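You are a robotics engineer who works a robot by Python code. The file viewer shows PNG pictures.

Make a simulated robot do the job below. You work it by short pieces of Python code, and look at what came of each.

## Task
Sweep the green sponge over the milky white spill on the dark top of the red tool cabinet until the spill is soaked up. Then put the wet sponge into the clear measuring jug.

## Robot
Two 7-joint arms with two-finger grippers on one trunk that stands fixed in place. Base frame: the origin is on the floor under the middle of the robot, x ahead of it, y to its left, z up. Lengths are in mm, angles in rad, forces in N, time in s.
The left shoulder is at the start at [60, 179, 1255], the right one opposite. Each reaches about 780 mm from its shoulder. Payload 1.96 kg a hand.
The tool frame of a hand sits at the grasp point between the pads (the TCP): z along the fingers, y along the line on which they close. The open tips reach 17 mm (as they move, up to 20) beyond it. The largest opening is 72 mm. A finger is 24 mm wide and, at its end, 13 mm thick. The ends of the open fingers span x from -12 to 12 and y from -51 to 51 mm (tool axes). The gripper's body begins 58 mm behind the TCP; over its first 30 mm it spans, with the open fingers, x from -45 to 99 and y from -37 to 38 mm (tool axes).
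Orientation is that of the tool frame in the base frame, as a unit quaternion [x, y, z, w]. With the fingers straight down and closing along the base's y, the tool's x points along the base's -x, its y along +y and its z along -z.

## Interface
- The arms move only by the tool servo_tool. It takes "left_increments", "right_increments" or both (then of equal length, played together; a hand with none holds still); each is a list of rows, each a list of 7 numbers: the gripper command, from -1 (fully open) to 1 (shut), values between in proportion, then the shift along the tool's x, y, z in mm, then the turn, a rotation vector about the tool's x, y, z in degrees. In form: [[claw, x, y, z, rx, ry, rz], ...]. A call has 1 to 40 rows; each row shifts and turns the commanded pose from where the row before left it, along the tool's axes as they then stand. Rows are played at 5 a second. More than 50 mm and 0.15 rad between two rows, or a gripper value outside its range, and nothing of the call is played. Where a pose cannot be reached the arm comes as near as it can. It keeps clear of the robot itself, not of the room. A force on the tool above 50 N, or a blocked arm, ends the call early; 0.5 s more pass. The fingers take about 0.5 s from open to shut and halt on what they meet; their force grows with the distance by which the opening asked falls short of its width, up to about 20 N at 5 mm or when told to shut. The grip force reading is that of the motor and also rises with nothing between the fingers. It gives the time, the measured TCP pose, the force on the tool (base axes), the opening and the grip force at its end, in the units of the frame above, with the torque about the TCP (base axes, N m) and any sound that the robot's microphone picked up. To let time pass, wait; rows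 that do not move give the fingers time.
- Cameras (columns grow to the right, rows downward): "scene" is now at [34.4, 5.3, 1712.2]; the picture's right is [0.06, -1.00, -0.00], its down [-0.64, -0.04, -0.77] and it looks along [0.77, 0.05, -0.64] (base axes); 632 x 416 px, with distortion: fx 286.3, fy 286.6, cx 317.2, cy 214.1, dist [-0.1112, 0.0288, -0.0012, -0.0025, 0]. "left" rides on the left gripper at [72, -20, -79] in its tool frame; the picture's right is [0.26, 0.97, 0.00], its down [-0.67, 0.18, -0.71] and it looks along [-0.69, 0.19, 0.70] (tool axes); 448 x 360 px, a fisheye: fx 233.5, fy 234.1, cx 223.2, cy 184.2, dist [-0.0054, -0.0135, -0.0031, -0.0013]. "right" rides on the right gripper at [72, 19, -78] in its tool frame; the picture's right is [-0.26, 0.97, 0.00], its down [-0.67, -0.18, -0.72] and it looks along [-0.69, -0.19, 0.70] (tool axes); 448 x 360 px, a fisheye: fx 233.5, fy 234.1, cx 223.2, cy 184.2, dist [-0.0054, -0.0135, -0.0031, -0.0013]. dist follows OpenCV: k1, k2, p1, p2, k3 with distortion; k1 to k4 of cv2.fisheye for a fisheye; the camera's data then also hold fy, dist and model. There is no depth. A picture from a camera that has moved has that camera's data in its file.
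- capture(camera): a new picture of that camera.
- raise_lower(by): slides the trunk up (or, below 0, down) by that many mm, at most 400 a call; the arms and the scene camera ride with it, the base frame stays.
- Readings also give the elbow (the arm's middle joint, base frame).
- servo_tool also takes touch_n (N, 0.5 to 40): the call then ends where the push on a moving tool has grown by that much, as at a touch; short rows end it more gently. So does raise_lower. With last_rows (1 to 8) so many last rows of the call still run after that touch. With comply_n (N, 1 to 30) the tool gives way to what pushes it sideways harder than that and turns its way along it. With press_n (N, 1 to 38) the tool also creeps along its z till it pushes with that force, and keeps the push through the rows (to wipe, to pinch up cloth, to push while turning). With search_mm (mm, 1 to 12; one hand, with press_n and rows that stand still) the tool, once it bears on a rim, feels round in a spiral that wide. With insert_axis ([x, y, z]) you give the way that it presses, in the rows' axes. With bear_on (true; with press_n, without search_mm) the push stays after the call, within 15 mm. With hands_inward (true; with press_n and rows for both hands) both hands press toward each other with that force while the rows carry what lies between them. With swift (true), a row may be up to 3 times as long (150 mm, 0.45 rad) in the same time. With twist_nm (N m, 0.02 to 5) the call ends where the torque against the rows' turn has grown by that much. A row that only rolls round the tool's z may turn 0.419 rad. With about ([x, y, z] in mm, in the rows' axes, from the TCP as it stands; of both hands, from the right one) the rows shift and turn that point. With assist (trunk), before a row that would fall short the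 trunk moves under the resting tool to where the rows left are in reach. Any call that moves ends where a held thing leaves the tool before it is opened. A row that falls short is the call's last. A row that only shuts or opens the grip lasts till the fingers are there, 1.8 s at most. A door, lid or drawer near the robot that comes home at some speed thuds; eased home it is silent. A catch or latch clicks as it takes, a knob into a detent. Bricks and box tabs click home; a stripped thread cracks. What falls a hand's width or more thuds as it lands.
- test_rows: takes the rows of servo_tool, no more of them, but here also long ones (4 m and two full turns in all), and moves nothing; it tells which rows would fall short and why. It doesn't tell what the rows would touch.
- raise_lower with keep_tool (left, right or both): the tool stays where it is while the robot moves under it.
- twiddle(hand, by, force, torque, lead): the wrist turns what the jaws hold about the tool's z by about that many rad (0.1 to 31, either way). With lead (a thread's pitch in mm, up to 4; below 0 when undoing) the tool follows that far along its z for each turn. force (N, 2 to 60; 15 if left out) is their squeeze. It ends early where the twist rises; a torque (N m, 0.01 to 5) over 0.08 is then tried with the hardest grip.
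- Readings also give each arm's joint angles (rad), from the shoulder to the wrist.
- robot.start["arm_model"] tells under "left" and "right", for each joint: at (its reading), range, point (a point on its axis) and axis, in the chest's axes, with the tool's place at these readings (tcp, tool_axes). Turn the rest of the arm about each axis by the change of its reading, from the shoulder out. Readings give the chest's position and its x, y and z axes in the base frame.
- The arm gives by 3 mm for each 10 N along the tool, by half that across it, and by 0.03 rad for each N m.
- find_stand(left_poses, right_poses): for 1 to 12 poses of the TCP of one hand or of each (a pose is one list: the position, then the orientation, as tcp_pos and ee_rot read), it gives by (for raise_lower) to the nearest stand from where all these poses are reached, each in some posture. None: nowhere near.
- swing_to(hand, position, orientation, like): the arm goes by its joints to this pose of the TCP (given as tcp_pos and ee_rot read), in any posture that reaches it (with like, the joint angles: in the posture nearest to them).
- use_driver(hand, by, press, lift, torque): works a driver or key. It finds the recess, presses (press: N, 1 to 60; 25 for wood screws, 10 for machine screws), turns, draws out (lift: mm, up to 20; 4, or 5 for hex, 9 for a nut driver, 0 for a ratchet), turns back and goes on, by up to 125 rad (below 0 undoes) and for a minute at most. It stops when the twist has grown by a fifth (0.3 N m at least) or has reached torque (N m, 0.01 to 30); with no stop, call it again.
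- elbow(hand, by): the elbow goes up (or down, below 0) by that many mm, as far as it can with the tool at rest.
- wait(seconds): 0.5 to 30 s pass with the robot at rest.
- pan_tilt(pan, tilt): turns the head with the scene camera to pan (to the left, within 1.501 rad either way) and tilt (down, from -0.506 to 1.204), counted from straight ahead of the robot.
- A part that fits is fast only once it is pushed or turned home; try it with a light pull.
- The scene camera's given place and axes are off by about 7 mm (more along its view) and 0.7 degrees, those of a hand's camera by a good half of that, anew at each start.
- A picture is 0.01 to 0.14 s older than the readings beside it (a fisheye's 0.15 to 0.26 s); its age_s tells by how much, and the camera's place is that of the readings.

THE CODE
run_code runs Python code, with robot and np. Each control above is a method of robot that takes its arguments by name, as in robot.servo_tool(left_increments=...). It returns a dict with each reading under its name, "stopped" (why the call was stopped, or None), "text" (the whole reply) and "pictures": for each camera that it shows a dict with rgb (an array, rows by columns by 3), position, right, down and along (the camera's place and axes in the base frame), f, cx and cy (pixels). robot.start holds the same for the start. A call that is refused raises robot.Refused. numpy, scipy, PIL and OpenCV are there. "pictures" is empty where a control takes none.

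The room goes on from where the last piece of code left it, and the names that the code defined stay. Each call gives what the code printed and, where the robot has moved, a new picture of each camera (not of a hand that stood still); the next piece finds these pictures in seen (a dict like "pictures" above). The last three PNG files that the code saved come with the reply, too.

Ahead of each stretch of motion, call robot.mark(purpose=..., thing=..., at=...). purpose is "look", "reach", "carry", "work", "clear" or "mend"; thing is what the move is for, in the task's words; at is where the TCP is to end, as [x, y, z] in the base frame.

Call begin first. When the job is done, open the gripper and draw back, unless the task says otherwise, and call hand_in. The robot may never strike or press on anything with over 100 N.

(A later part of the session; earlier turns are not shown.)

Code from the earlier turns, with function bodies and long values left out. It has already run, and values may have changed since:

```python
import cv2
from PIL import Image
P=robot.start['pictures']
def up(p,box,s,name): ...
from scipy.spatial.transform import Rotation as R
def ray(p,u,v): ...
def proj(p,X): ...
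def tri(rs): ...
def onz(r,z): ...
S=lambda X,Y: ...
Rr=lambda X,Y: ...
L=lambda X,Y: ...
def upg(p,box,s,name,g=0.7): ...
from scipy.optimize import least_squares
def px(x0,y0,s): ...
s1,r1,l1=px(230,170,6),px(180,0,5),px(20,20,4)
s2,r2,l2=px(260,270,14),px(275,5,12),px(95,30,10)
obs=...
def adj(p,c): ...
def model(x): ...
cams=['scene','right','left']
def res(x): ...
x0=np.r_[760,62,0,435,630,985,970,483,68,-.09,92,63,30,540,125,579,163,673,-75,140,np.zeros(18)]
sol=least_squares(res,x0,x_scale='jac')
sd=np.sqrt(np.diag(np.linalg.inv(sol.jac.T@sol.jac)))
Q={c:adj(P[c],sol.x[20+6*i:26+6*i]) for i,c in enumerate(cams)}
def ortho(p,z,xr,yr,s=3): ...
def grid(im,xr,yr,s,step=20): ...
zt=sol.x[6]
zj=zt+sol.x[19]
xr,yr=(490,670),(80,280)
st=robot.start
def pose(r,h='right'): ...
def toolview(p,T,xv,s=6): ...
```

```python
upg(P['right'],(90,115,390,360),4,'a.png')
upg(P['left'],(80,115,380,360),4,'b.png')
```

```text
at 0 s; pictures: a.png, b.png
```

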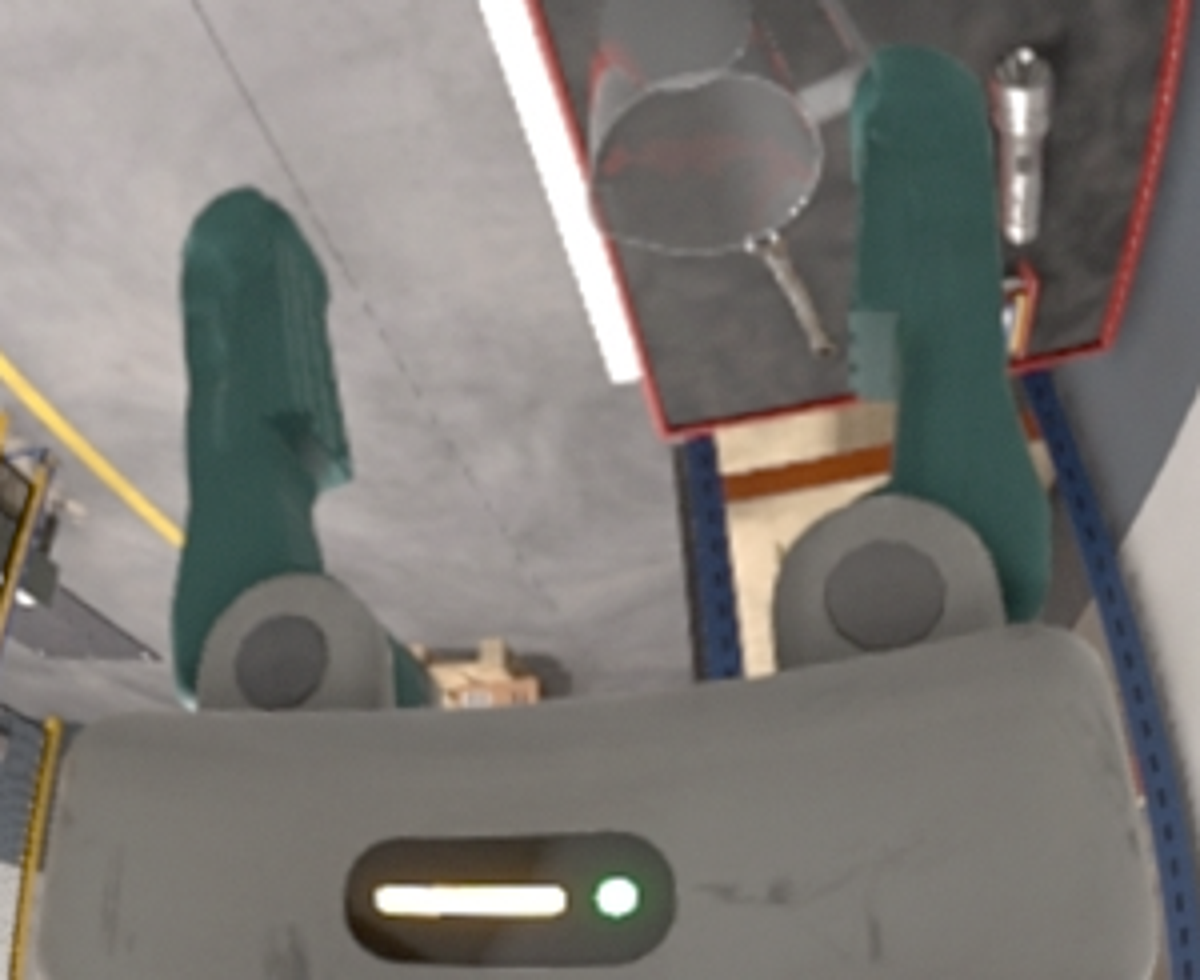

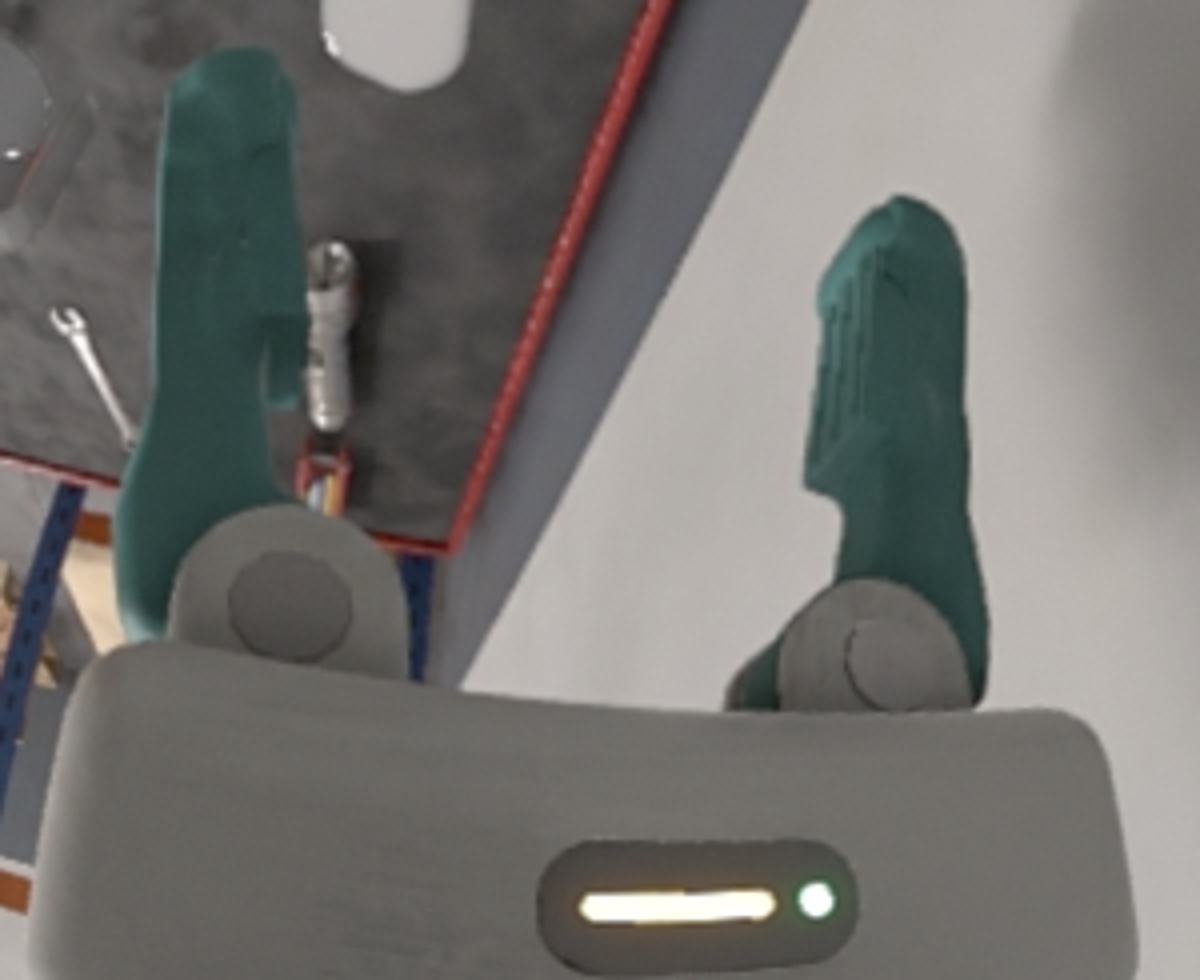

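```python
r3,l3=px(90,115,4),px(80,115,4)
# name: (index, sign of y, observations)
gobs=[(0,1,dict(right=r3(885,595),left=l3(891,663))),(0,-1,dict(right=r3(281,660),left=l3(290,606))),
      (1,1,dict(right=r3(850,312),left=l3(865,418))),(1,-1,dict(right=r3(305,412),left=l3(306,313))),
      (2,1,dict(right=r3(852,397),left=l3(806,485))),(2,-1,dict(right=r3(354,478),left=l3(303,405))),
      (3,1,dict(right=r3(617,897),left=l3(816,900))),(4,1,dict(right=r3(375,900),left=l3(580,907))),
      (5,1,dict(right=r3(677,896),left=l3(859,900))),(5,-1,dict(right=r3(345,900),left=l3(536,907)))]
def res2(x):
    out=list(res(x[:38])); G=x[38:].reshape(-1,3)
    Q={c:adj(P[c],x[20+6*i:26+6*i]) for i,c in enumerate(cams)}
    for i,sg,o in gobs:
        for c,uv in o.items():
            t,M=pose(st,c); out+=list((proj(Q[c],t+M@(G[i]*[1,sg,1]))[0]-uv)/.7)
    out+=[(G[1,0]-11.5)/1,(G[2,0]+G[1,0])/.5,(G[1,2]-G[2,2])/.5,(G[1,1]-G[2,1])/.5]
    return np.array(out)
g0=np.array([[15,22,-54],[12,26,-30],[-12,26,-30],[22,6,-73],[22,-7,-73],[22,9,-73]],float)
sol2=least_squares(res2,np.r_[sol.x,g0.ravel()],x_scale='jac')
sd=np.sqrt(np.diag(np.linalg.inv(sol2.jac.T@sol2.jac)))
for n,v,s in zip('cx,cy,ca,cw,cl,zr,zt,sx,sy,sa,sl,sw,sh,dx,dy,px,py,jx,jy,jh'.split(','),sol2.x,sd): print(n,round(v,3),round(s,3),end='; ')
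print();print(sol2.x[20:38].reshape(3,6),sd[20:38].reshape(3,6),sol2.x[38:].reshape(-1,3),np.sqrt(np.mean(sol2.fun**2)),sol2.fun[-44:])
```

```text
cx 777.693 4.597; cy 56.566 0.996; ca -0.002 0.002; cw 447.292 3.164; cl 663.721 5.223; zr 968.252 4.16; zt 958.437 3.865; sx 484.17 2.497; sy 61.693 0.681; sa -0.091 0.005; sl 94.093 0.701; sw 64.401 0.63; sh 34.959 1.358; dx 542.164 2.908; dy 123.084 0.988; px 583.146 3.15; py 157.318 1.139; jx 683.511 3.819; jy -86.33 1.414; jh 143.739 2.132; 
[[ 3.404 -1.895 -0.749  0.003  0.011  0.002]
 [-4.965 -0.867 -0.348 -0.005 -0.007  0.002]
 [-0.862 -1.191 -0.765  0.006  0.002 -0.003]] [[2.913 3.076 2.807 0.003 0.003 0.003]
 [0.245 1.797 1.867 0.002 0.002 0.002]
 [0.266 1.795 1.858 0.002 0.002 0.002]] [[  8.618  24.814 -50.965]
 [  7.354  28.199 -22.328]
 [ -6.887  28.254 -22.094]
 [ 23.965   6.464 -72.941]
 [ 24.198  -7.304 -73.002]
 [ 23.583   9.523 -73.081]] 0.7599637028078289 [-0.182 -0.324  0.315  0.183  0.363  0.745 -0.055 -0.466  1.211  0.278 -0.643 -1.645 -1.845 -0.735  1.458  1.487  0.935  0.444 -0.65  -0.503  0.349
  0.351  0.063 -0.03  -0.002 -0.027  0.003  0.029  0.014 -0.311 -0.006  0.281 -0.501 -0.145 -0.084 -0.428 -0.116 -0.12  -0.439  0.637 -4.146  0.936
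 -0.468 -0.109]
at 0 s; pictures: none, as the robot has not moved
```

```python
def res3(x):
    o=res2(x); o[-4]*=0.05; return o
sol2=least_squares(res3,sol2.x,x_scale='jac')
print(sol2.x[:20],sol2.x[20:38].reshape(3,6),sol2.x[38:].reshape(-1,3),np.sqrt(np.mean(sol2.fun**2)))
CAL={c:sol2.x[20+6*i:26+6*i] for i,c in enumerate(cams)}
am=st['arm_model']['right']; ch=np.array(st['chest position']); CA=np.array(st['chest axes']).T
def fk(q,pts=False):
    M=np.eye(3);t=np.zeros(3);pp=[]
    for i in range(7):
        p=np.array(am['point'][i]);a=np.array(am['axis'][i]);a=a/np.linalg.norm(a)
        pp.append(ch+CA@(M@p+t))
        Ri=R.from_rotvec(a*(q[i]-am['at'][i])).as_matrix()
        t=t+M@(p-Ri@p);M=M@Ri
    o=(ch+CA@(M@np.array(am['tcp'])+t),CA@M@np.array(am['tool_axes']).T)
    return (o,np.array(pp)) if pts else o
rng=np.array(am['range'])
def ik(t,M,q0):
    def f(q):
        a,B=fk(q); return np.r_[(a-t),300*R.from_matrix(B@M.T).as_rotvec(),1.0*(q-q0)]
    s=least_squares(f,np.clip(q0,rng[:,0]+.031,rng[:,1]-.031),bounds=(rng[:,0]+.03,rng[:,1]-.03))
    return s.x,np.linalg.norm(s.fun[:6])
def ori(az,th):
    # camera side (tool x) toward azimuth az; fingers lean by th toward az
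    a,t=np.radians([az,th]);u=np.array([np.cos(a),np.sin(a),0]);k=np.array([0,0,1.])
    z=-np.cos(t)*k+np.sin(t)*u;x=np.cos(t)*u+np.sin(t)*k
    return np.stack([x,np.cross(z,x),z],1)
print(fk(am['at']))
def sim(ws,q=None,n=8):
    q=np.array(am['at']) if q is None else np.array(q)
    for a,b in zip(ws[:-1],ws[1:]):
        e=0
        for s in np.linspace(0,1,n+1)[1:]:
            w=np.array(a)*(1-s)+np.array(b)*s
            q,er=ik(w[:3],ori(*w[3:]),q);e=max(e,er)
        pp=fk(q,True)[1]
        print(b,q.round(2),round(e,1),'elbow',pp[3].round(),'wrist',pp[5].round())
sim([[452,-108,1389,180,0],[478,0,1070,85,45],[481,32,990,85,45],[520,70,1030,40,45],[555,90,990,15,45],[555,210,990,15,45],[560,100,1150,60,30],[680,-80,1220,160,-25],[680,-80,1090,160,-25]])
```

```text
[779.855  56.649  -0.002 448.168 665.085 967.335 957.489 485.724  61.761  -0.091  94.273  64.528  35.042 543.844 123.275 584.909 157.58  685.453
 -86.54  144.024] [[ 3.468 -2.389 -0.496  0.004  0.011  0.002]
 [-4.832  0.015  0.614 -0.006 -0.007  0.003]
 [-0.929 -0.305  0.192  0.006  0.002 -0.003]] [[  8.21   24.483 -51.295]
 [  6.703  27.891 -22.885]
 [ -6.704  27.784 -23.013]
 [ 23.345   6.377 -72.977]
 [ 23.58   -7.209 -73.036]
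 [ 22.969   9.397 -73.114]] 0.6569708813397687
(array([ 449.021, -107.328, 1390.763]), array([[-1.   , -0.   ,  0.001],
       [-0.   ,  1.   ,  0.   ],
       [-0.001,  0.   , -1.   ]]))
[478, 0, 1070, 85, 45] [ 0.74  1.14  1.09  1.83  2.83 -0.53 -1.29] 0.0 elbow [ 267. -325. 1352.] wrist [ 466. -132. 1203.]
[481, 32, 990, 85, 45] [ 0.57  1.33  0.96  1.7   2.77 -0.41 -1.32] 0.0 elbow [ 299. -299. 1299.] wrist [ 469. -100. 1123.]
[520, 70, 1030, 40, 45] [-0.18  0.8   0.28  1.87  2.83  0.26 -0.07] 0.0 elbow [ 272. -129. 1417.] wrist [ 418.  -15. 1163.]
[555, 90, 990, 15, 45] [-1.01  1.1  -0.57  1.61  2.83  0.19  0.98] 0.0 elbow [ 210.   28. 1349.] wrist [ 427.   56. 1123.]
[555, 210, 990, 15, 45] [-1.06  1.27 -0.51  1.16  2.83 -0.16  1.08] 0.0 elbow [ 204.   47. 1305.] wrist [ 427.  176. 1123.]
[560, 100, 1150, 60, 30] [ 0.11  0.89  0.82  1.36  2.69 -0.68 -0.4 ] 0.0 elbow [ 285. -177. 1407.] wrist [ 513.   19. 1313.]
[680, -80, 1220, 160, -25] [ 0.    1.08  0.74  0.62  2.2  -1.26 -2.35] 18.2 elbow [ 309. -155. 1360.] wrist [ 605.  -53. 1390.]
[680, -80, 1090, 160, -25] [ 0.05  1.19  0.66  0.85  2.13 -0.98 -2.17] 0.0 elbow [ 321. -169. 1329.] wrist [ 605.  -53. 1260.]
at 0 s; pictures: none, as the robot has not moved
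```

```python
from scipy.spatial.transform import Slerp
def rows_from(cur,poses,g):
    t,M=cur;out=[]
    for i,(a,B) in enumerate(poses):
        out.append([float(g[i] if np.ndim(g) else g)]+list(map(float,M.T@(a-t)))+list(map(float,np.degrees(R.from_matrix(M.T@B).as_rotvec()))))
        t,M=a,B
    return out
def ease(n): 
    s=np.linspace(0,1,n+1)[1:]; return s*s*(3-2*s)
def line(a,b,n,e=True):
    sl=Slerp([0,1],R.from_matrix([a[1],b[1]]))
    return [(np.array(a[0])*(1-s)+np.array(b[0])*s,sl(min(s,1)).as_matrix()) for s in (ease(n) if e else np.linspace(0,1,n+1)[1:])]
def W(x,y,z,az,th): return np.array([x,y,z],float),ori(az,th)
def show(r):
    print('stopped',r['stopped'],'t',r['time'])
    for k in ['tcp_pos','wrist_force','torque','gripper_width','grasp_force','joint angles','elbow']: print(k,r['right_'+k],end='; ')
    print([l for l in r['text'].split('\n') if 'sound' in l.lower() or 'hear' in l.lower()])
ws=[pose(st),W(480,0,1040,84.8,45),W(483,32,990,84.8,45),W(510,110,993,65,45),W(520,170,990,55,45),W(620,100,990,55,45),W(520,170,990,55,45),W(560,100,1180,80,20),W(685,-87,1210,160,-40),W(685,-87,1090,160,-28)]
ps=[]
for a,b,n in zip(ws[:-1],ws[1:],[8,2,3,2,3,3,5,9,3]): ps+=line(a,b,n,False)
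r=robot.test_rows(right_increments=rows_from(pose(st),ps,-1));print(r['text'],r.keys())
```

```text
every row is in reach dict_keys(['stopped', 'text', 'every row is in reach', 'pictures'])
at 0 s; pictures: scene
```

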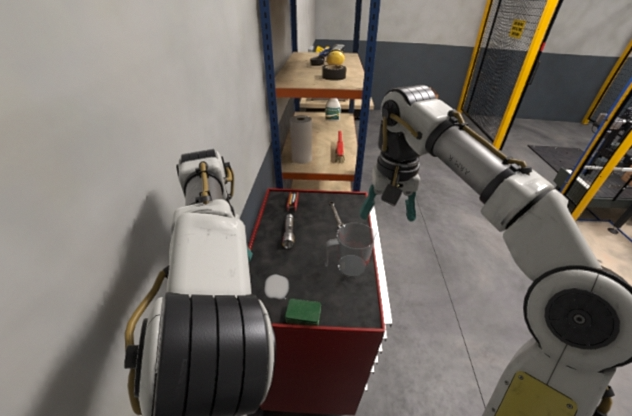

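```python
robot.mark(purpose='reach',thing='green sponge',at=[479.5,-7,1030])
r=robot.servo_tool(right_increments=rows_from(pose(st),line(pose(st),W(479.5,-7,1030,84.8,45),19),-1));show(r)
```

```text
stopped None t 5.0
tcp_pos [477.7, -8.2, 1031.0]; wrist_force [0.2, 0.2, -0.5]; torque [-0.03, 0.01, 0.01]; gripper_width 71.9; grasp_force 0.2; joint angles [0.812, 1.384, 1.175, 1.812, 2.409, -0.565, -1.059]; elbow [268.6, -349.6, 1291.2]; []
at 5 s; pictures: scene, right
```

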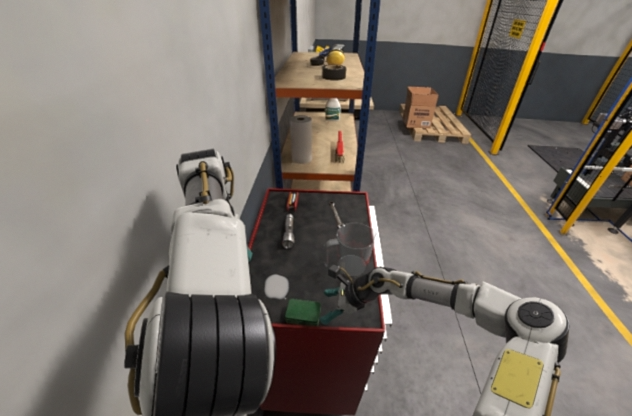

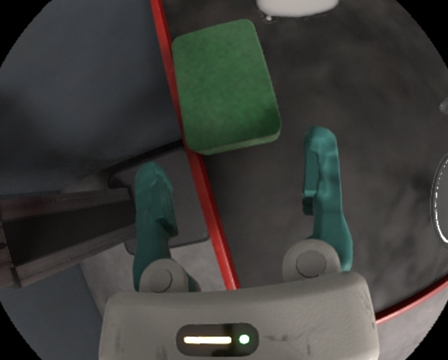

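```python
r_pre=r; P2=dict(seen)
P2['left']=robot.capture(camera='left')['pictures']['left']
upg(P2['right'],(140,0,310,170),6,'a.png')
upg(P2['left'],(20,20,220,200),5,'b.png')
xr,yr=(420,560),(-10,140)
q=adj(P2['right'],CAL['right'])
Image.fromarray(np.hstack([grid(ortho(q,z,xr,yr,5),xr,yr,5,10) for z in (992.5,957.5)])).save('c.png')
print(q['position'])
```

```text
[ 491.318  -10.987 1136.385]
at 5 s; pictures: a.png, b.png, c.png
```

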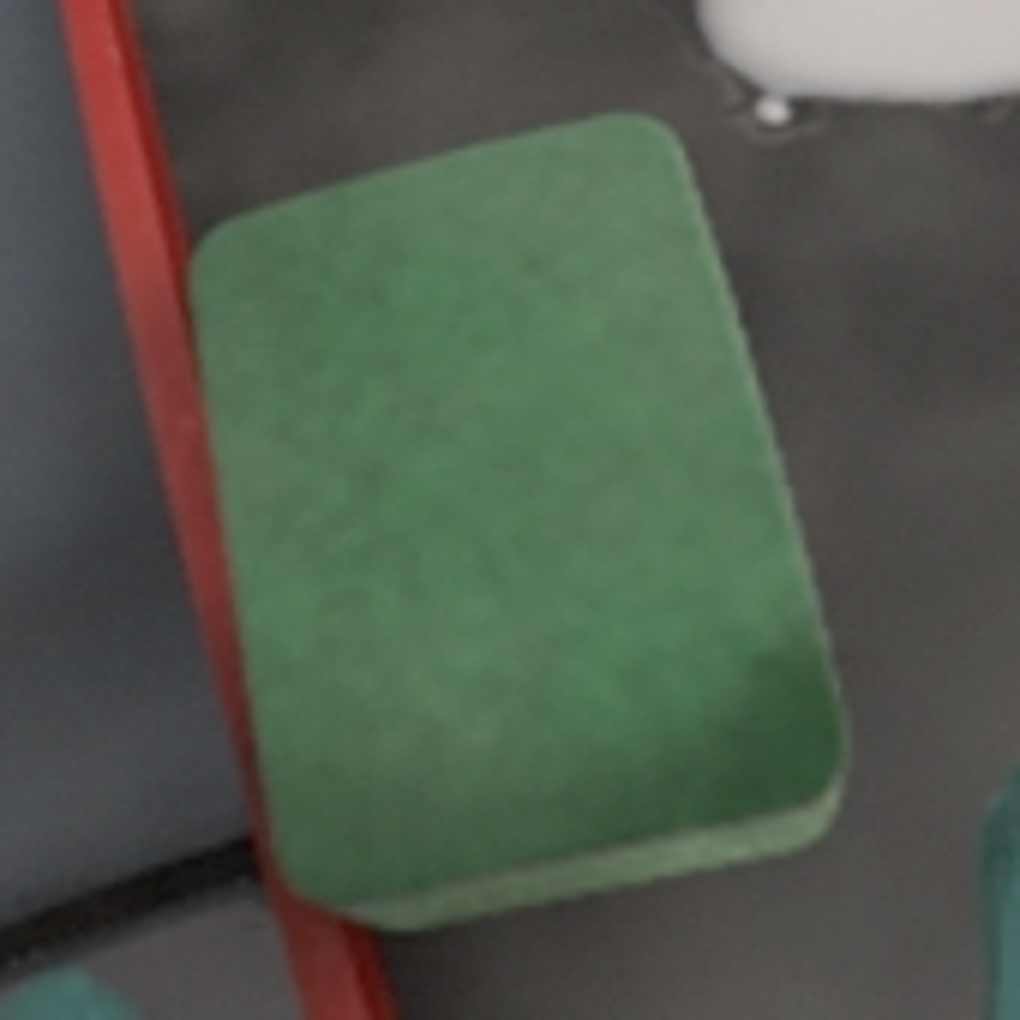

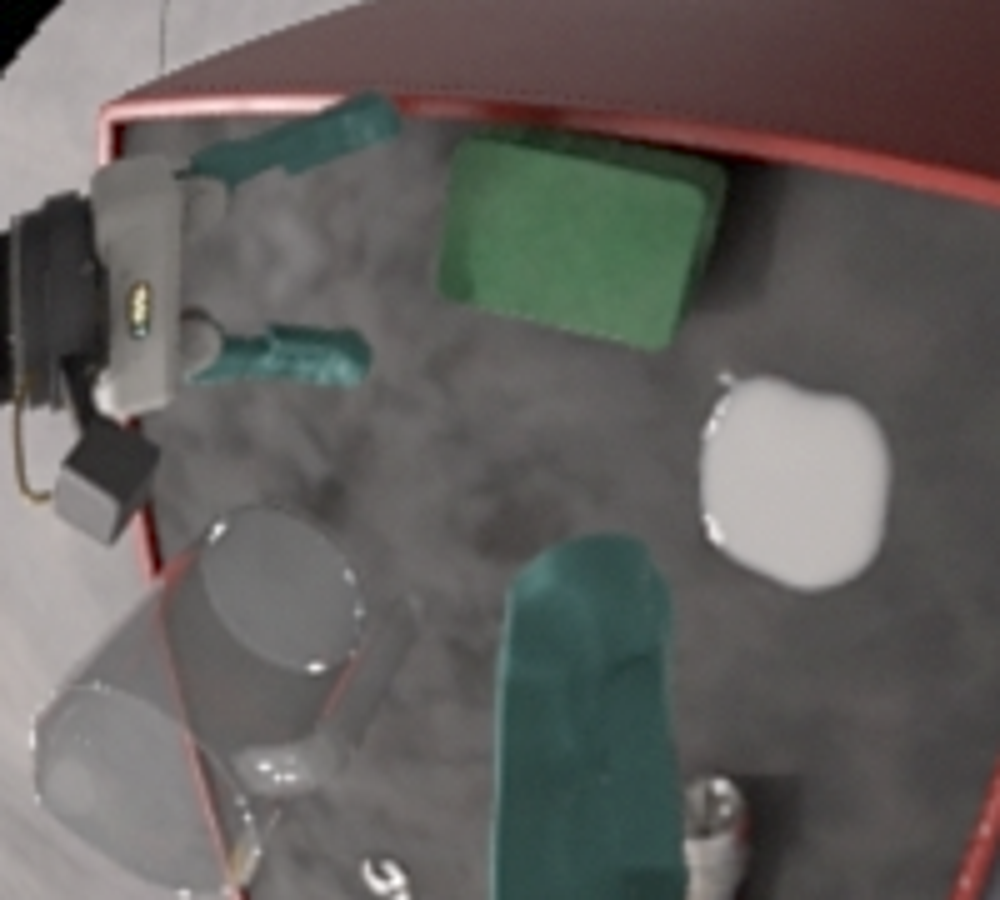

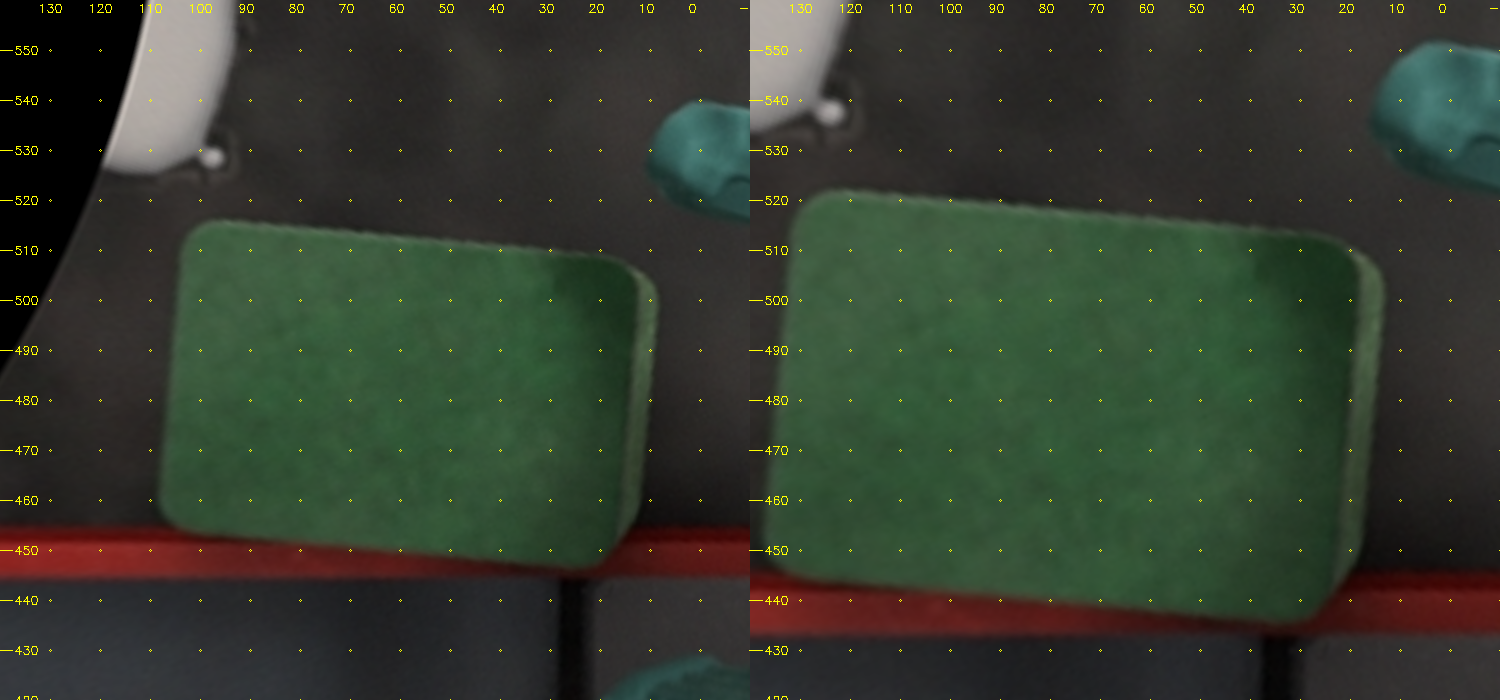

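```python
q=adj(P2['right'],CAL['right'])
o2={n:proj(q,np.array(v))[0] for n,v in dict(sFL=(516.6,103.3,992.5),sFR=(507.6,11.5,992.5),sNR=(445.3,17.2,992.5),sNL=(454.3,109,992.5),drop=(537.7,123.9,957.5)).items()}
lip=[proj(q,np.array(v))[0] for v in [(448.2,125,992.5),(448.2,0,992.5)]]
l4=px(20,20,5)
def res4(x):
    o=list(res3(x)); m=model(x[:20]); q=adj(P2['right'],x[26:32])
    for n,uv in o2.items(): o+=list((proj(q,m[n])[0]-uv)/.6)
    for uv in lip:
        a,d=ray(q,*uv);X=a+d*(x[5]-a[2])/d[2]
        e=m['cNL']-m['cNR'];e/=np.linalg.norm(e);o.append(np.cross(e,X-m['cNR'])[2]/.6)
    t,M=pose(r_pre);G=x[38:].reshape(-1,3)
    o+=list((proj(adj(P2['left'],x[32:38]),t+M@(G[5]*[1,0,1]))[0]-l4(140,310))/.6)
    return np.array(o)
sol3=least_squares(res4,sol2.x,x_scale='jac')
sd=np.sqrt(np.diag(np.linalg.inv(sol3.jac.T@sol3.jac)))
for n,v,s in zip('cx,cy,ca,cw,cl,zr,zt,sx,sy,sa,sl,sw,sh,dx,dy,px,py,jx,jy,jh'.split(','),sol3.x,sd): print(n,round(v,3),round(s,3),end='; ')
print();print(sol3.x[20:38].reshape(3,6),np.sqrt(np.mean(sol3.fun**2)),sol3.fun[-14:])
CAL={c:sol3.x[20+6*i:26+6*i] for i,c in enumerate(cams)}
print(pose(r_pre)[1],ori(84.8,45))
```

```text
cx 771.531 1.23; cy 56.981 0.871; ca -0.001 0.002; cw 444.06 1.161; cl 658.02 2.404; zr 972.806 1.408; zt 962.187 1.316; sx 481.704 0.291; sy 61.971 0.563; sa -0.093 0.003; sl 93.312 0.443; sw 63.436 0.389; sh 32.93 0.951; dx 538.348 0.581; dy 123.382 0.789; px 579.389 0.888; py 157.109 0.866; jx 679.33 1.52; jy -85.124 1.123; jh 142.681 1.88; 
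[[ 3.272 -1.198 -0.38   0.003  0.01   0.001]
 [-5.015 -1.051 -2.458 -0.004 -0.006  0.002]
 [-1.038 -1.414 -2.821  0.007  0.003 -0.002]] 0.7385477342404635 [-0.221 -0.605  1.283  0.392 -0.557  0.403 -1.351 -0.457  0.668  0.466  0.731  0.219 -0.873  1.225]
[[ 0.063  0.996  0.063]
 [ 0.707 -0.089  0.702]
 [ 0.704  0.    -0.71 ]] [[ 0.064  0.996  0.064]
 [ 0.704 -0.091  0.704]
 [ 0.707  0.    -0.707]]
at 5 s; pictures: none, as the robot has not moved
```

```python
robot.mark(purpose='reach',thing='green sponge',at=[479.2,34,991.5])
r=robot.servo_tool(right_increments=rows_from(pose(r),line(pose(r),W(479.2,34,991.5,84.7,45),8,False),-1),touch_n=4);show(r)
```

```text
stopped None t 7.7
tcp_pos [479.8, 36.8, 992.2]; wrist_force [-0.1, -0.7, 0.6]; torque [0.01, 0.0, -0.02]; gripper_width 71.9; grasp_force 0.0; joint angles [0.649, 1.447, 1.093, 1.726, 2.398, -0.461, -1.042]; elbow [292.5, -316.1, 1272.5]; []
at 8 s; pictures: scene, right
```

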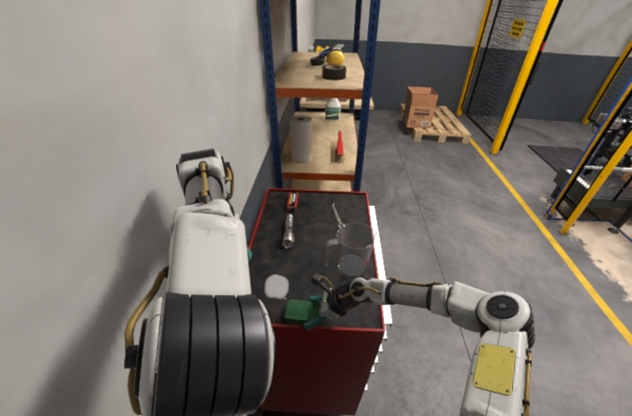

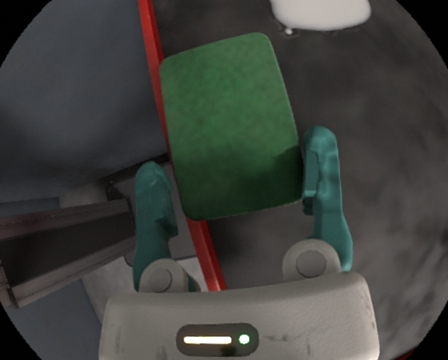

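```python
r_g=r;P3=dict(seen)
P3['left']=robot.capture(camera='left')['pictures']['left']
upg(P3['right'],(120,10,370,260),4,'a.png')
upg(P3['left'],(60,20,220,150),6,'b.png')
xr,yr=(420,560),(-10,140)
q=adj(P3['right'],CAL['right'])
Image.fromarray(np.hstack([grid(ortho(qq,995.1,xr,yr,5),xr,yr,5,10) for qq in (q,adj(P2['right'],CAL['right']))])).save('c.png')
print(q['position'],adj(P2['right'],CAL['right'])['position'])
```

```text
[ 493.807   32.685 1101.237] [ 492.003   -9.973 1139.403]
at 8 s; pictures: a.png, b.png, c.png
```

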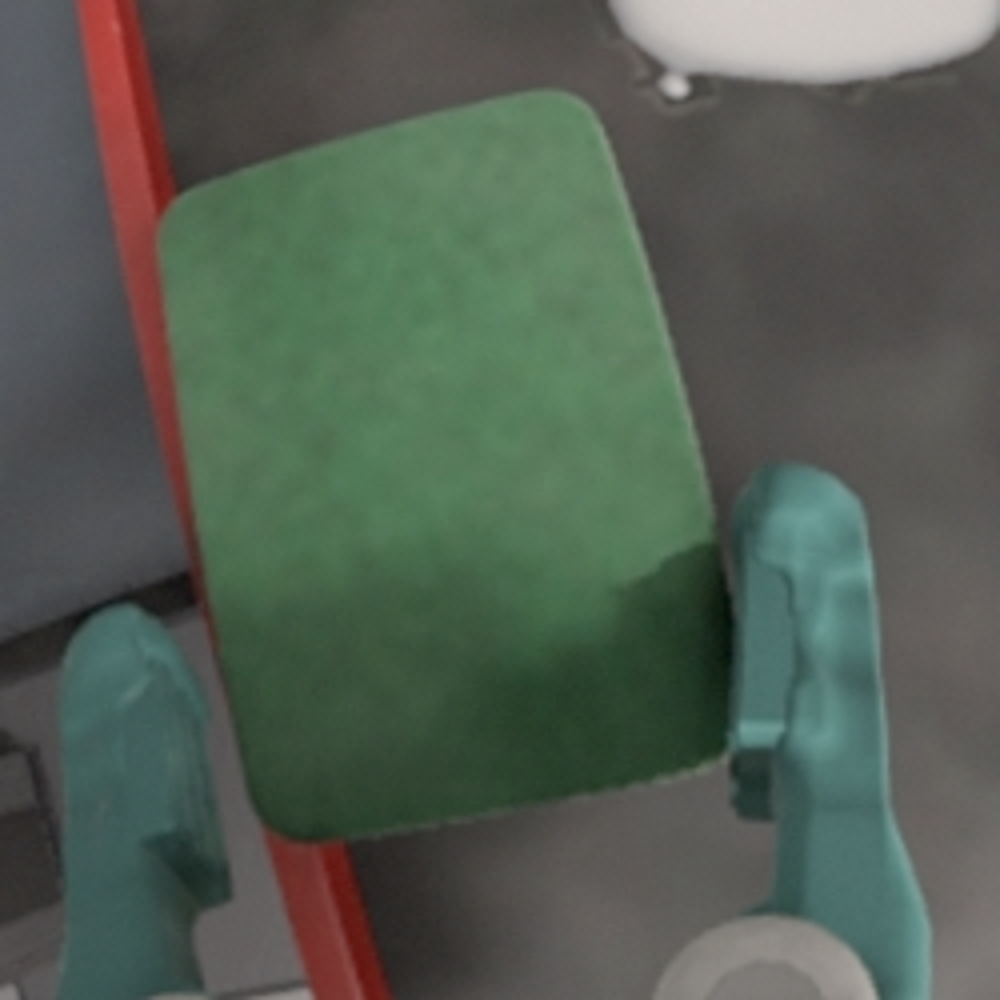

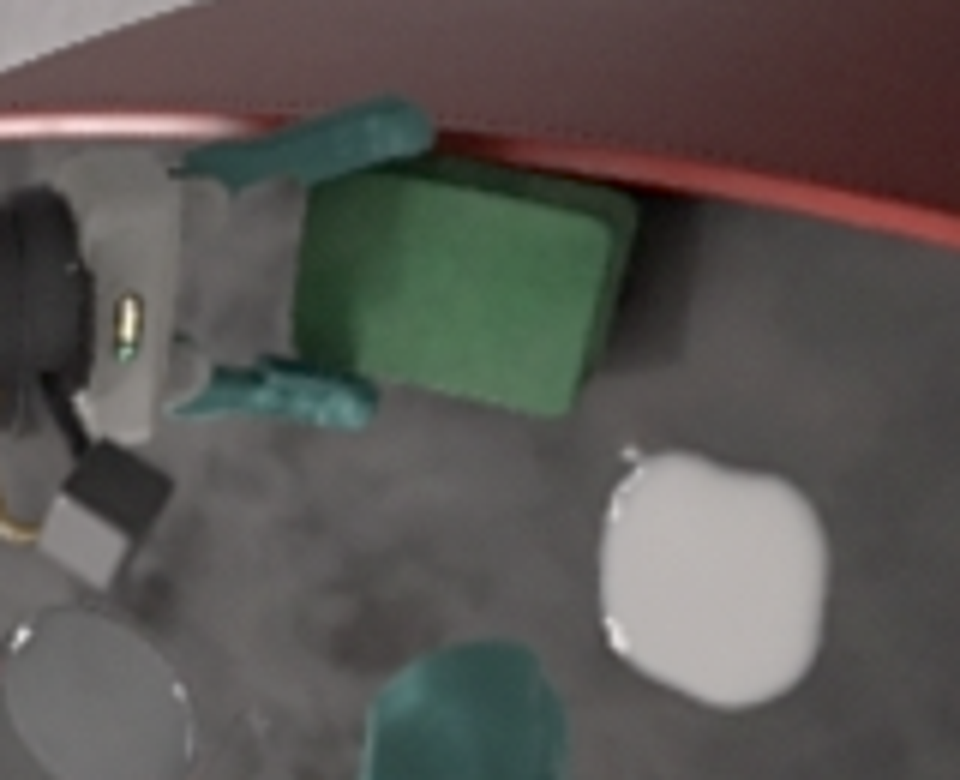

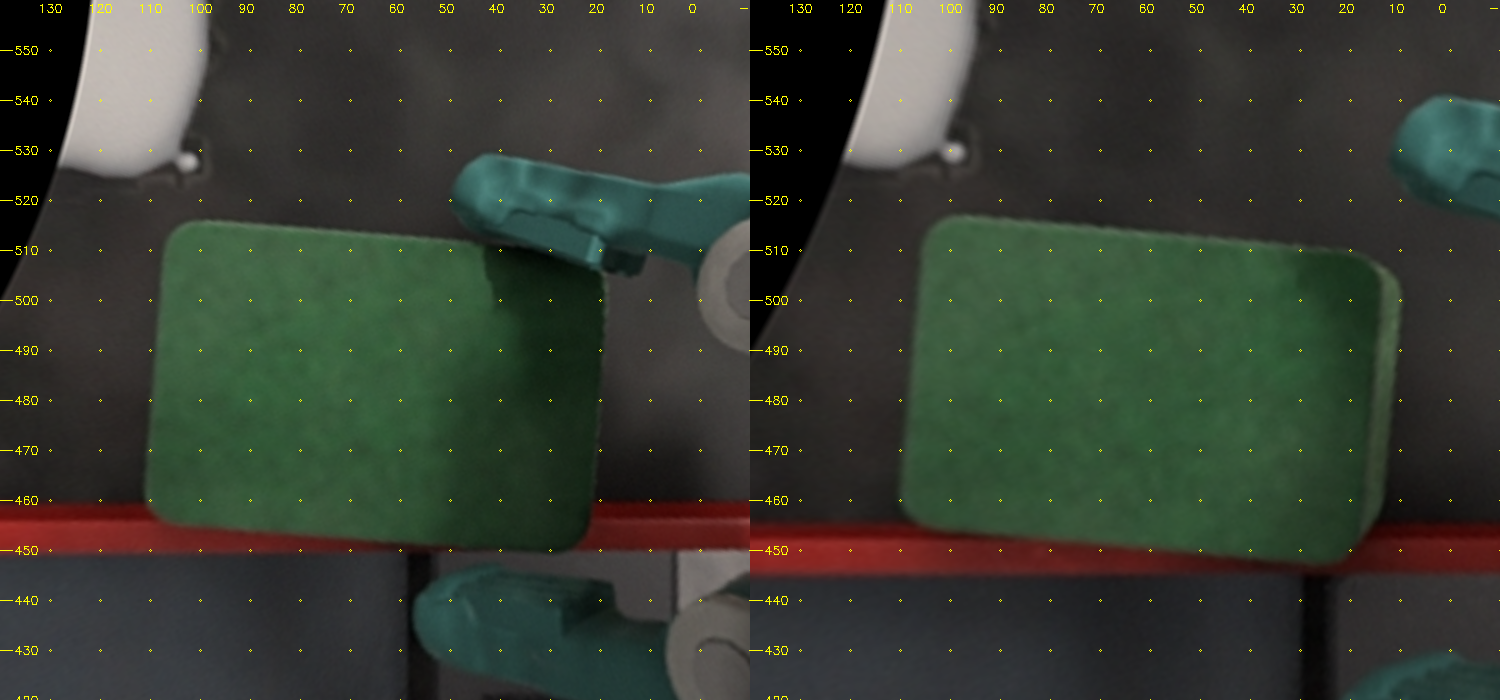

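```python
c=robot.capture(camera='right');print(c['text'],P3['right']['age_s'])
P3['right']=c['pictures']['right']
q=adj(P3['right'],CAL['right'])
Image.fromarray(np.hstack([grid(ortho(qq,995.1,xr,yr,5),xr,yr,5,10) for qq in (q,adj(P2['right'],CAL['right']))])).save('c.png')
print(q['position'],pose(r)[1],r['chest position'])
```

```text
taken 0.212
[ 493.807   32.685 1101.237] [[ 0.063  0.996  0.062]
 [ 0.7   -0.088  0.709]
 [ 0.712 -0.002 -0.703]] [2.0, 0.2, 1253.4]
at 8 s; pictures: c.png
```

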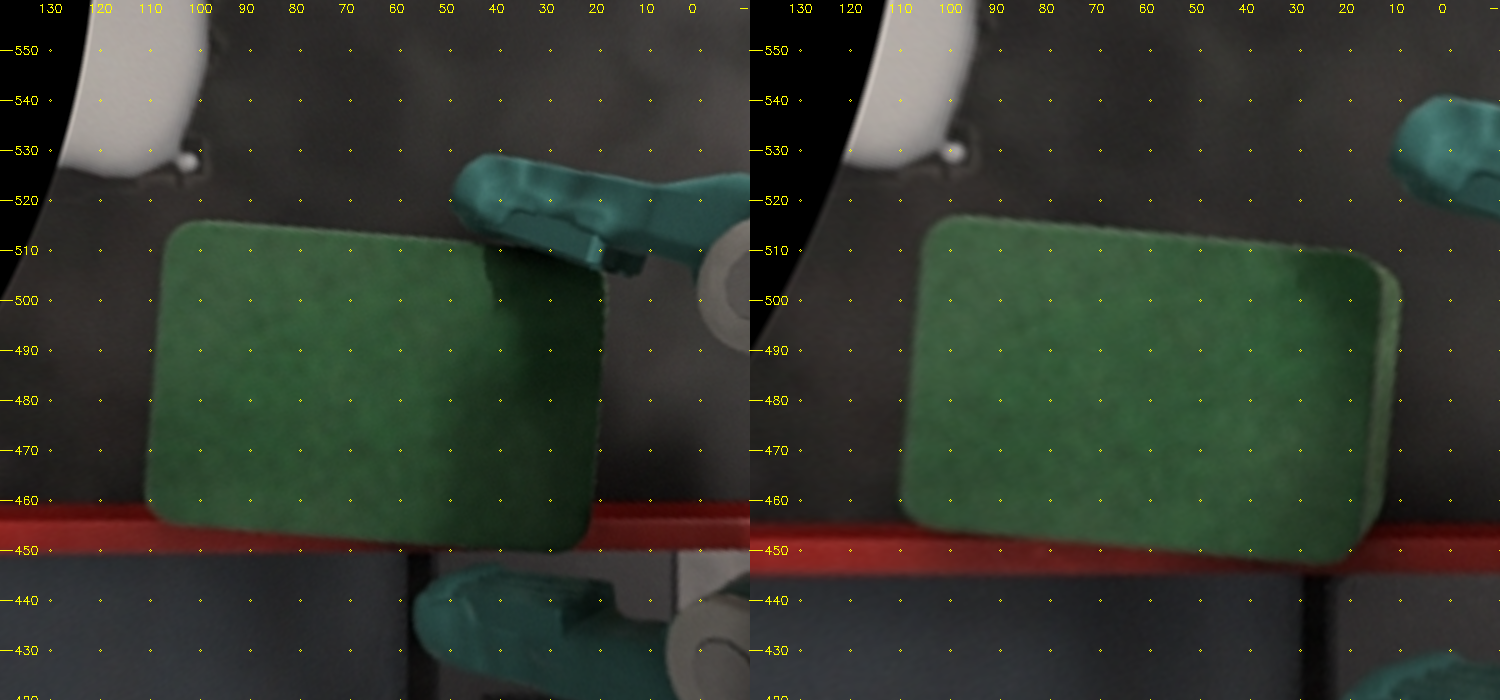

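```python
Image.fromarray(np.hstack([grid(ortho(adj(pp['left'],CAL['left']),995.1,xr,yr,5),xr,yr,5,10) for pp in (P3,P2)])).save('c.png')
print([pp['left']['position'] for pp in (P,P2,P3)])
for rr in (st,r_pre,r_g): print(rr['right_tcp_pos'],fk(rr['right_joint angles'])[0],rr['left_tcp_pos'],rr['chest position'])
o3={n:proj(q,np.array(v))[0] for n,v in dict(sFL=(516.3,107.0,995.1),sFR=(510,18.7,995.1),sNR=(449.2,22.4,995.1),sNL=(455.5,111.4,995.1),drop=(527.8,102.4,995.1)).items()}
lip3=[proj(q,np.array(v))[0] for v in [(452.9,125,995.1),(453.3,10,995.1)]]
l5=px(60,20,6)
def res5(x):
    y=x[:56];o=list(res3(y)); m=model(x[:20]);G=y[38:].reshape(-1,3)
    for k,(pp,oo,ll,rr,led) in enumerate([(P2,o2,lip,r_pre,l4(140,310)),(P3,o3,lip3,r_g,l5(127,327))]):
        e6=x[56+6*k:62+6*k]; q0=adj(pp['right'],x[26:32]); q=adj(q0,e6)
        o+=list(e6[:3]/1.5)+list(e6[3:]/.005)
        for n,uv in oo.items(): o+=list((proj(q,m[n])[0]-uv)/.6)
        for uv in ll:
            a,d=ray(q,*uv);X=a+d*(x[5]-a[2])/d[2]
            e=m['cNL']-m['cNR'];e/=np.linalg.norm(e);o.append(np.cross(e,X-m['cNR'])[2]/.6)
        t,M=pose(rr)
        o+=list((proj(adj(P['left'],x[32:38]),t+q['position']-q0['position']+M@(G[5]*[1,0,1]))[0]-led)/.6)
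    return np.array(o)
sol5=least_squares(res5,np.r_[sol3.x,np.zeros(12)],x_scale='jac')
sd=np.sqrt(np.diag(np.linalg.inv(sol5.jac.T@sol5.jac)))
for n,v,s in zip('cx,cy,ca,cw,cl,zr,zt,sx,sy,sa,sl,sw,sh,dx,dy,px,py,jx,jy,jh'.split(','),sol5.x,sd): print(n,round(v,3),round(s,3),end='; ')
print();print(sol5.x[20:38].reshape(3,6),sol5.x[56:],np.sqrt(np.mean(sol5.fun**2)),sol5.fun[-40:])
```

```text
[array([ 344.2,  186.5, 1373.9]), array([ 344.5,  186.5, 1374.2]), array([ 344.7,  186.8, 1374.1])]
[452.1, -107.7, 1389.1] [ 448.89  -106.995 1390.503] [416.2, 206.4, 1295.2] [1.6, 0.2, 1253.6]
[477.7, -8.2, 1031.0] [ 475.832   -6.969 1031.875] [416.4, 206.3, 1295.5] [1.8, -0.1, 1253.7]
[479.8, 36.8, 992.2] [476.766  36.761 994.053] [416.6, 206.6, 1295.4] [2.0, 0.2, 1253.4]
cx 774.224 1.913; cy 57.425 0.906; ca -0.001 0.002; cw 446.226 1.532; cl 661.6 2.841; zr 970.811 2.019; zt 959.424 2.017; sx 482.766 0.893; sy 62.337 0.609; sa -0.085 0.003; sl 93.314 0.456; sw 63.726 0.363; sh 33.661 0.926; dx 540.48 1.117; dy 123.639 0.823; px 581.35 1.362; py 157.954 0.922; jx 681.874 1.959; jy -85.546 1.19; jh 143.74 1.924; 
[[ 3.083 -0.698 -1.575  0.004  0.01   0.001]
 [-4.901 -0.561 -2.637 -0.004 -0.006  0.002]
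 [-1.256 -0.849 -2.952  0.007  0.005 -0.002]] [ 0.529 -1.094  0.596 -0.002  0.006 -0.001  0.141  3.28  -2.668  0.002  0.003  0.009] 0.869488378685541 [ 0.353 -0.729  0.397 -0.408  1.222 -0.156 -1.176 -0.169  1.225 -0.967  0.174 -0.156 -2.032  0.306  1.957  1.479  0.537 -0.044 -0.609  1.026  0.094
  2.186 -1.779  0.31   0.662  1.826  1.179 -0.21   0.244  2.738 -0.478 -0.465  0.698 -1.119 -1.641 -1.03  -0.344  0.843 -1.95   1.544]
at 8 s; pictures: c.png
```

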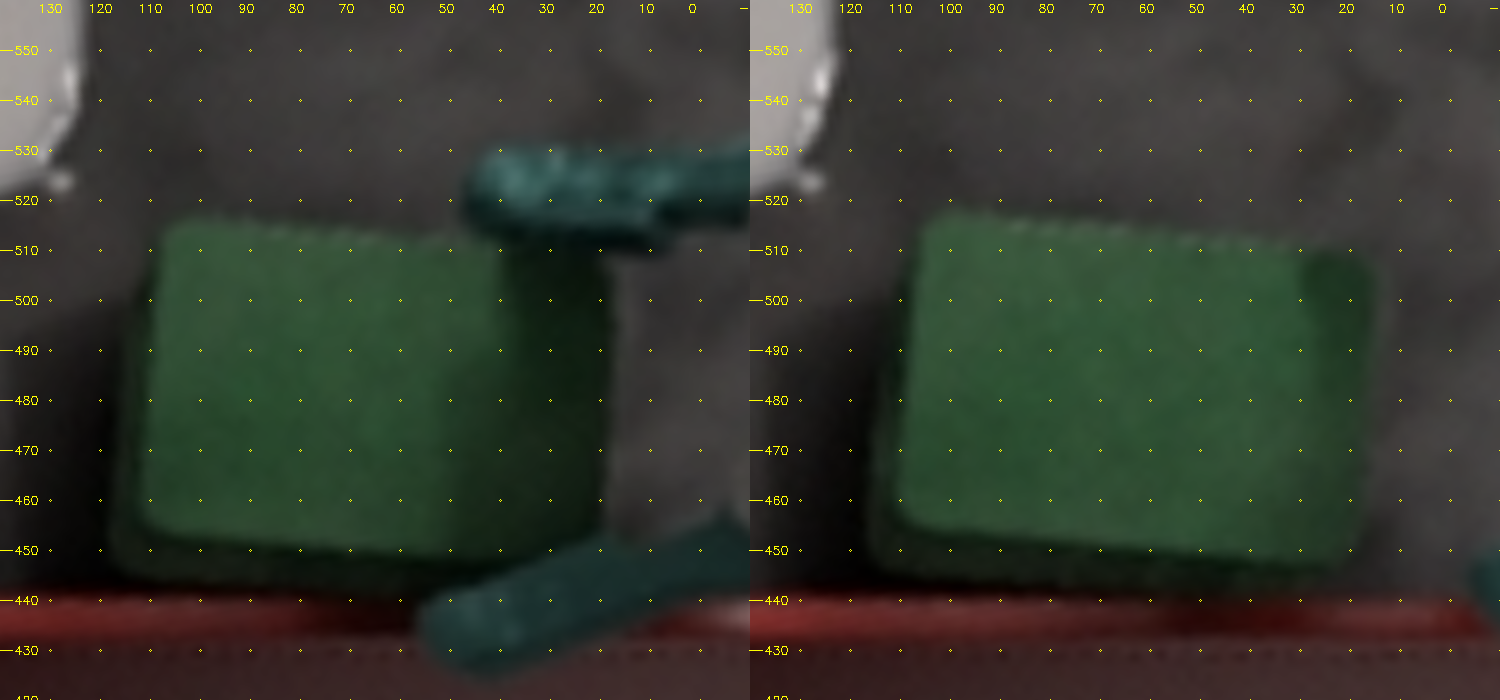

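```python
CAL={c:sol5.x[20+6*i:26+6*i] for i,c in enumerate(cams)}
t,M=pose(r)
robot.mark(purpose='reach',thing='green sponge',at=list(t+[0.5,0,-4]))
r=robot.servo_tool(right_increments=rows_from((t,M),[(t+[.3,0,-2],M),(t+[.5,0,-4],M)],-1),touch_n=4);show(r)
r=robot.servo_tool(right_increments=[[1,0,0,0,0,0,0]]*3);show(r)
```

```text
stopped None t 8.5
tcp_pos [479.3, 35.7, 988.9]; wrist_force [1.1, 0.1, -0.5]; torque [0.02, 0.0, -0.01]; gripper_width 71.9; grasp_force 0.0; joint angles [0.648, 1.457, 1.087, 1.719, 2.393, -0.459, -1.047]; elbow [293.3, -316.5, 1268.6]; []
stopped None t 10.9
tcp_pos [479.4, 36.1, 990.6]; wrist_force [-0.1, 0.7, 3.3]; torque [0.02, 0.0, 0.02]; gripper_width 27.7; grasp_force 9.7; joint angles [0.649, 1.456, 1.091, 1.721, 2.393, -0.457, -1.04]; elbow [293.6, -316.5, 1266.4]; []
at 11 s; pictures: scene, right
```

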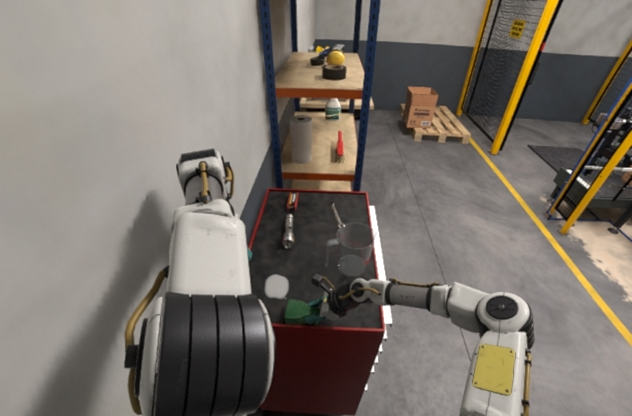

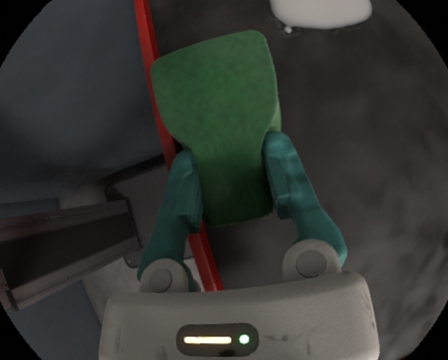

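```python
P4=dict(seen);c=robot.capture(camera='left');P4['left']=c['pictures']['left'];print(r['text'])
upg(P4['right'],(120,10,370,260),4,'a.png')
upg(P4['left'],(60,20,220,150),6,'b.png')
upg(P4['scene'],(255,260,375,345),9,'c.png')
```

```text
time: 10.9
left_tcp_pos: [416.4, 206.6, 1295.4]
left_ee_rot: [-0.001, 1.0, 0.0, -0.001]
left_wrist_force: [0.4, 0.4, -0.2]
left_mean force: [-0.04, 0.01, -0.04]
left_torque: [0.02, -0.02, 0.0]
left_gripper_width: 72.0
left_grasp_force: 0.0
left_joint angles: [-1.283, 0.393, -1.63, 1.773, -2.744, -1.407, 2.719]
left_elbow: [123.6, 90.8, 1504.5]
right_tcp_pos: [479.4, 36.1, 990.6]
right_ee_rot: [0.682, 0.621, 0.284, -0.261]
right_wrist_force: [-0.1, 0.7, 3.3]
right_mean force: [0.07, 0.14, 2.22]
right_torque: [0.02, 0.0, 0.02]
right_gripper_width: 27.7
right_grasp_force: 9.7
right_joint angles: [0.649, 1.456, 1.091, 1.721, 2.393, -0.457, -1.04]
right_elbow: [293.6, -316.5, 1266.4]
right joints allow a turn about the tool's z of: [4.363, -2.269]
trunk travel left (down, up): [-800.0, 190.0]
chest position: [1.6, 0.2, 1253.4]
chest axes: [[1.0, 0.0, -0.0017], [0.0, 1.0, 0.0001], [0.0017, -0.0001, 1.0]]
head pan, tilt: [0.061, 0.688]
at 11 s; pictures: a.png, b.png, c.png
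```

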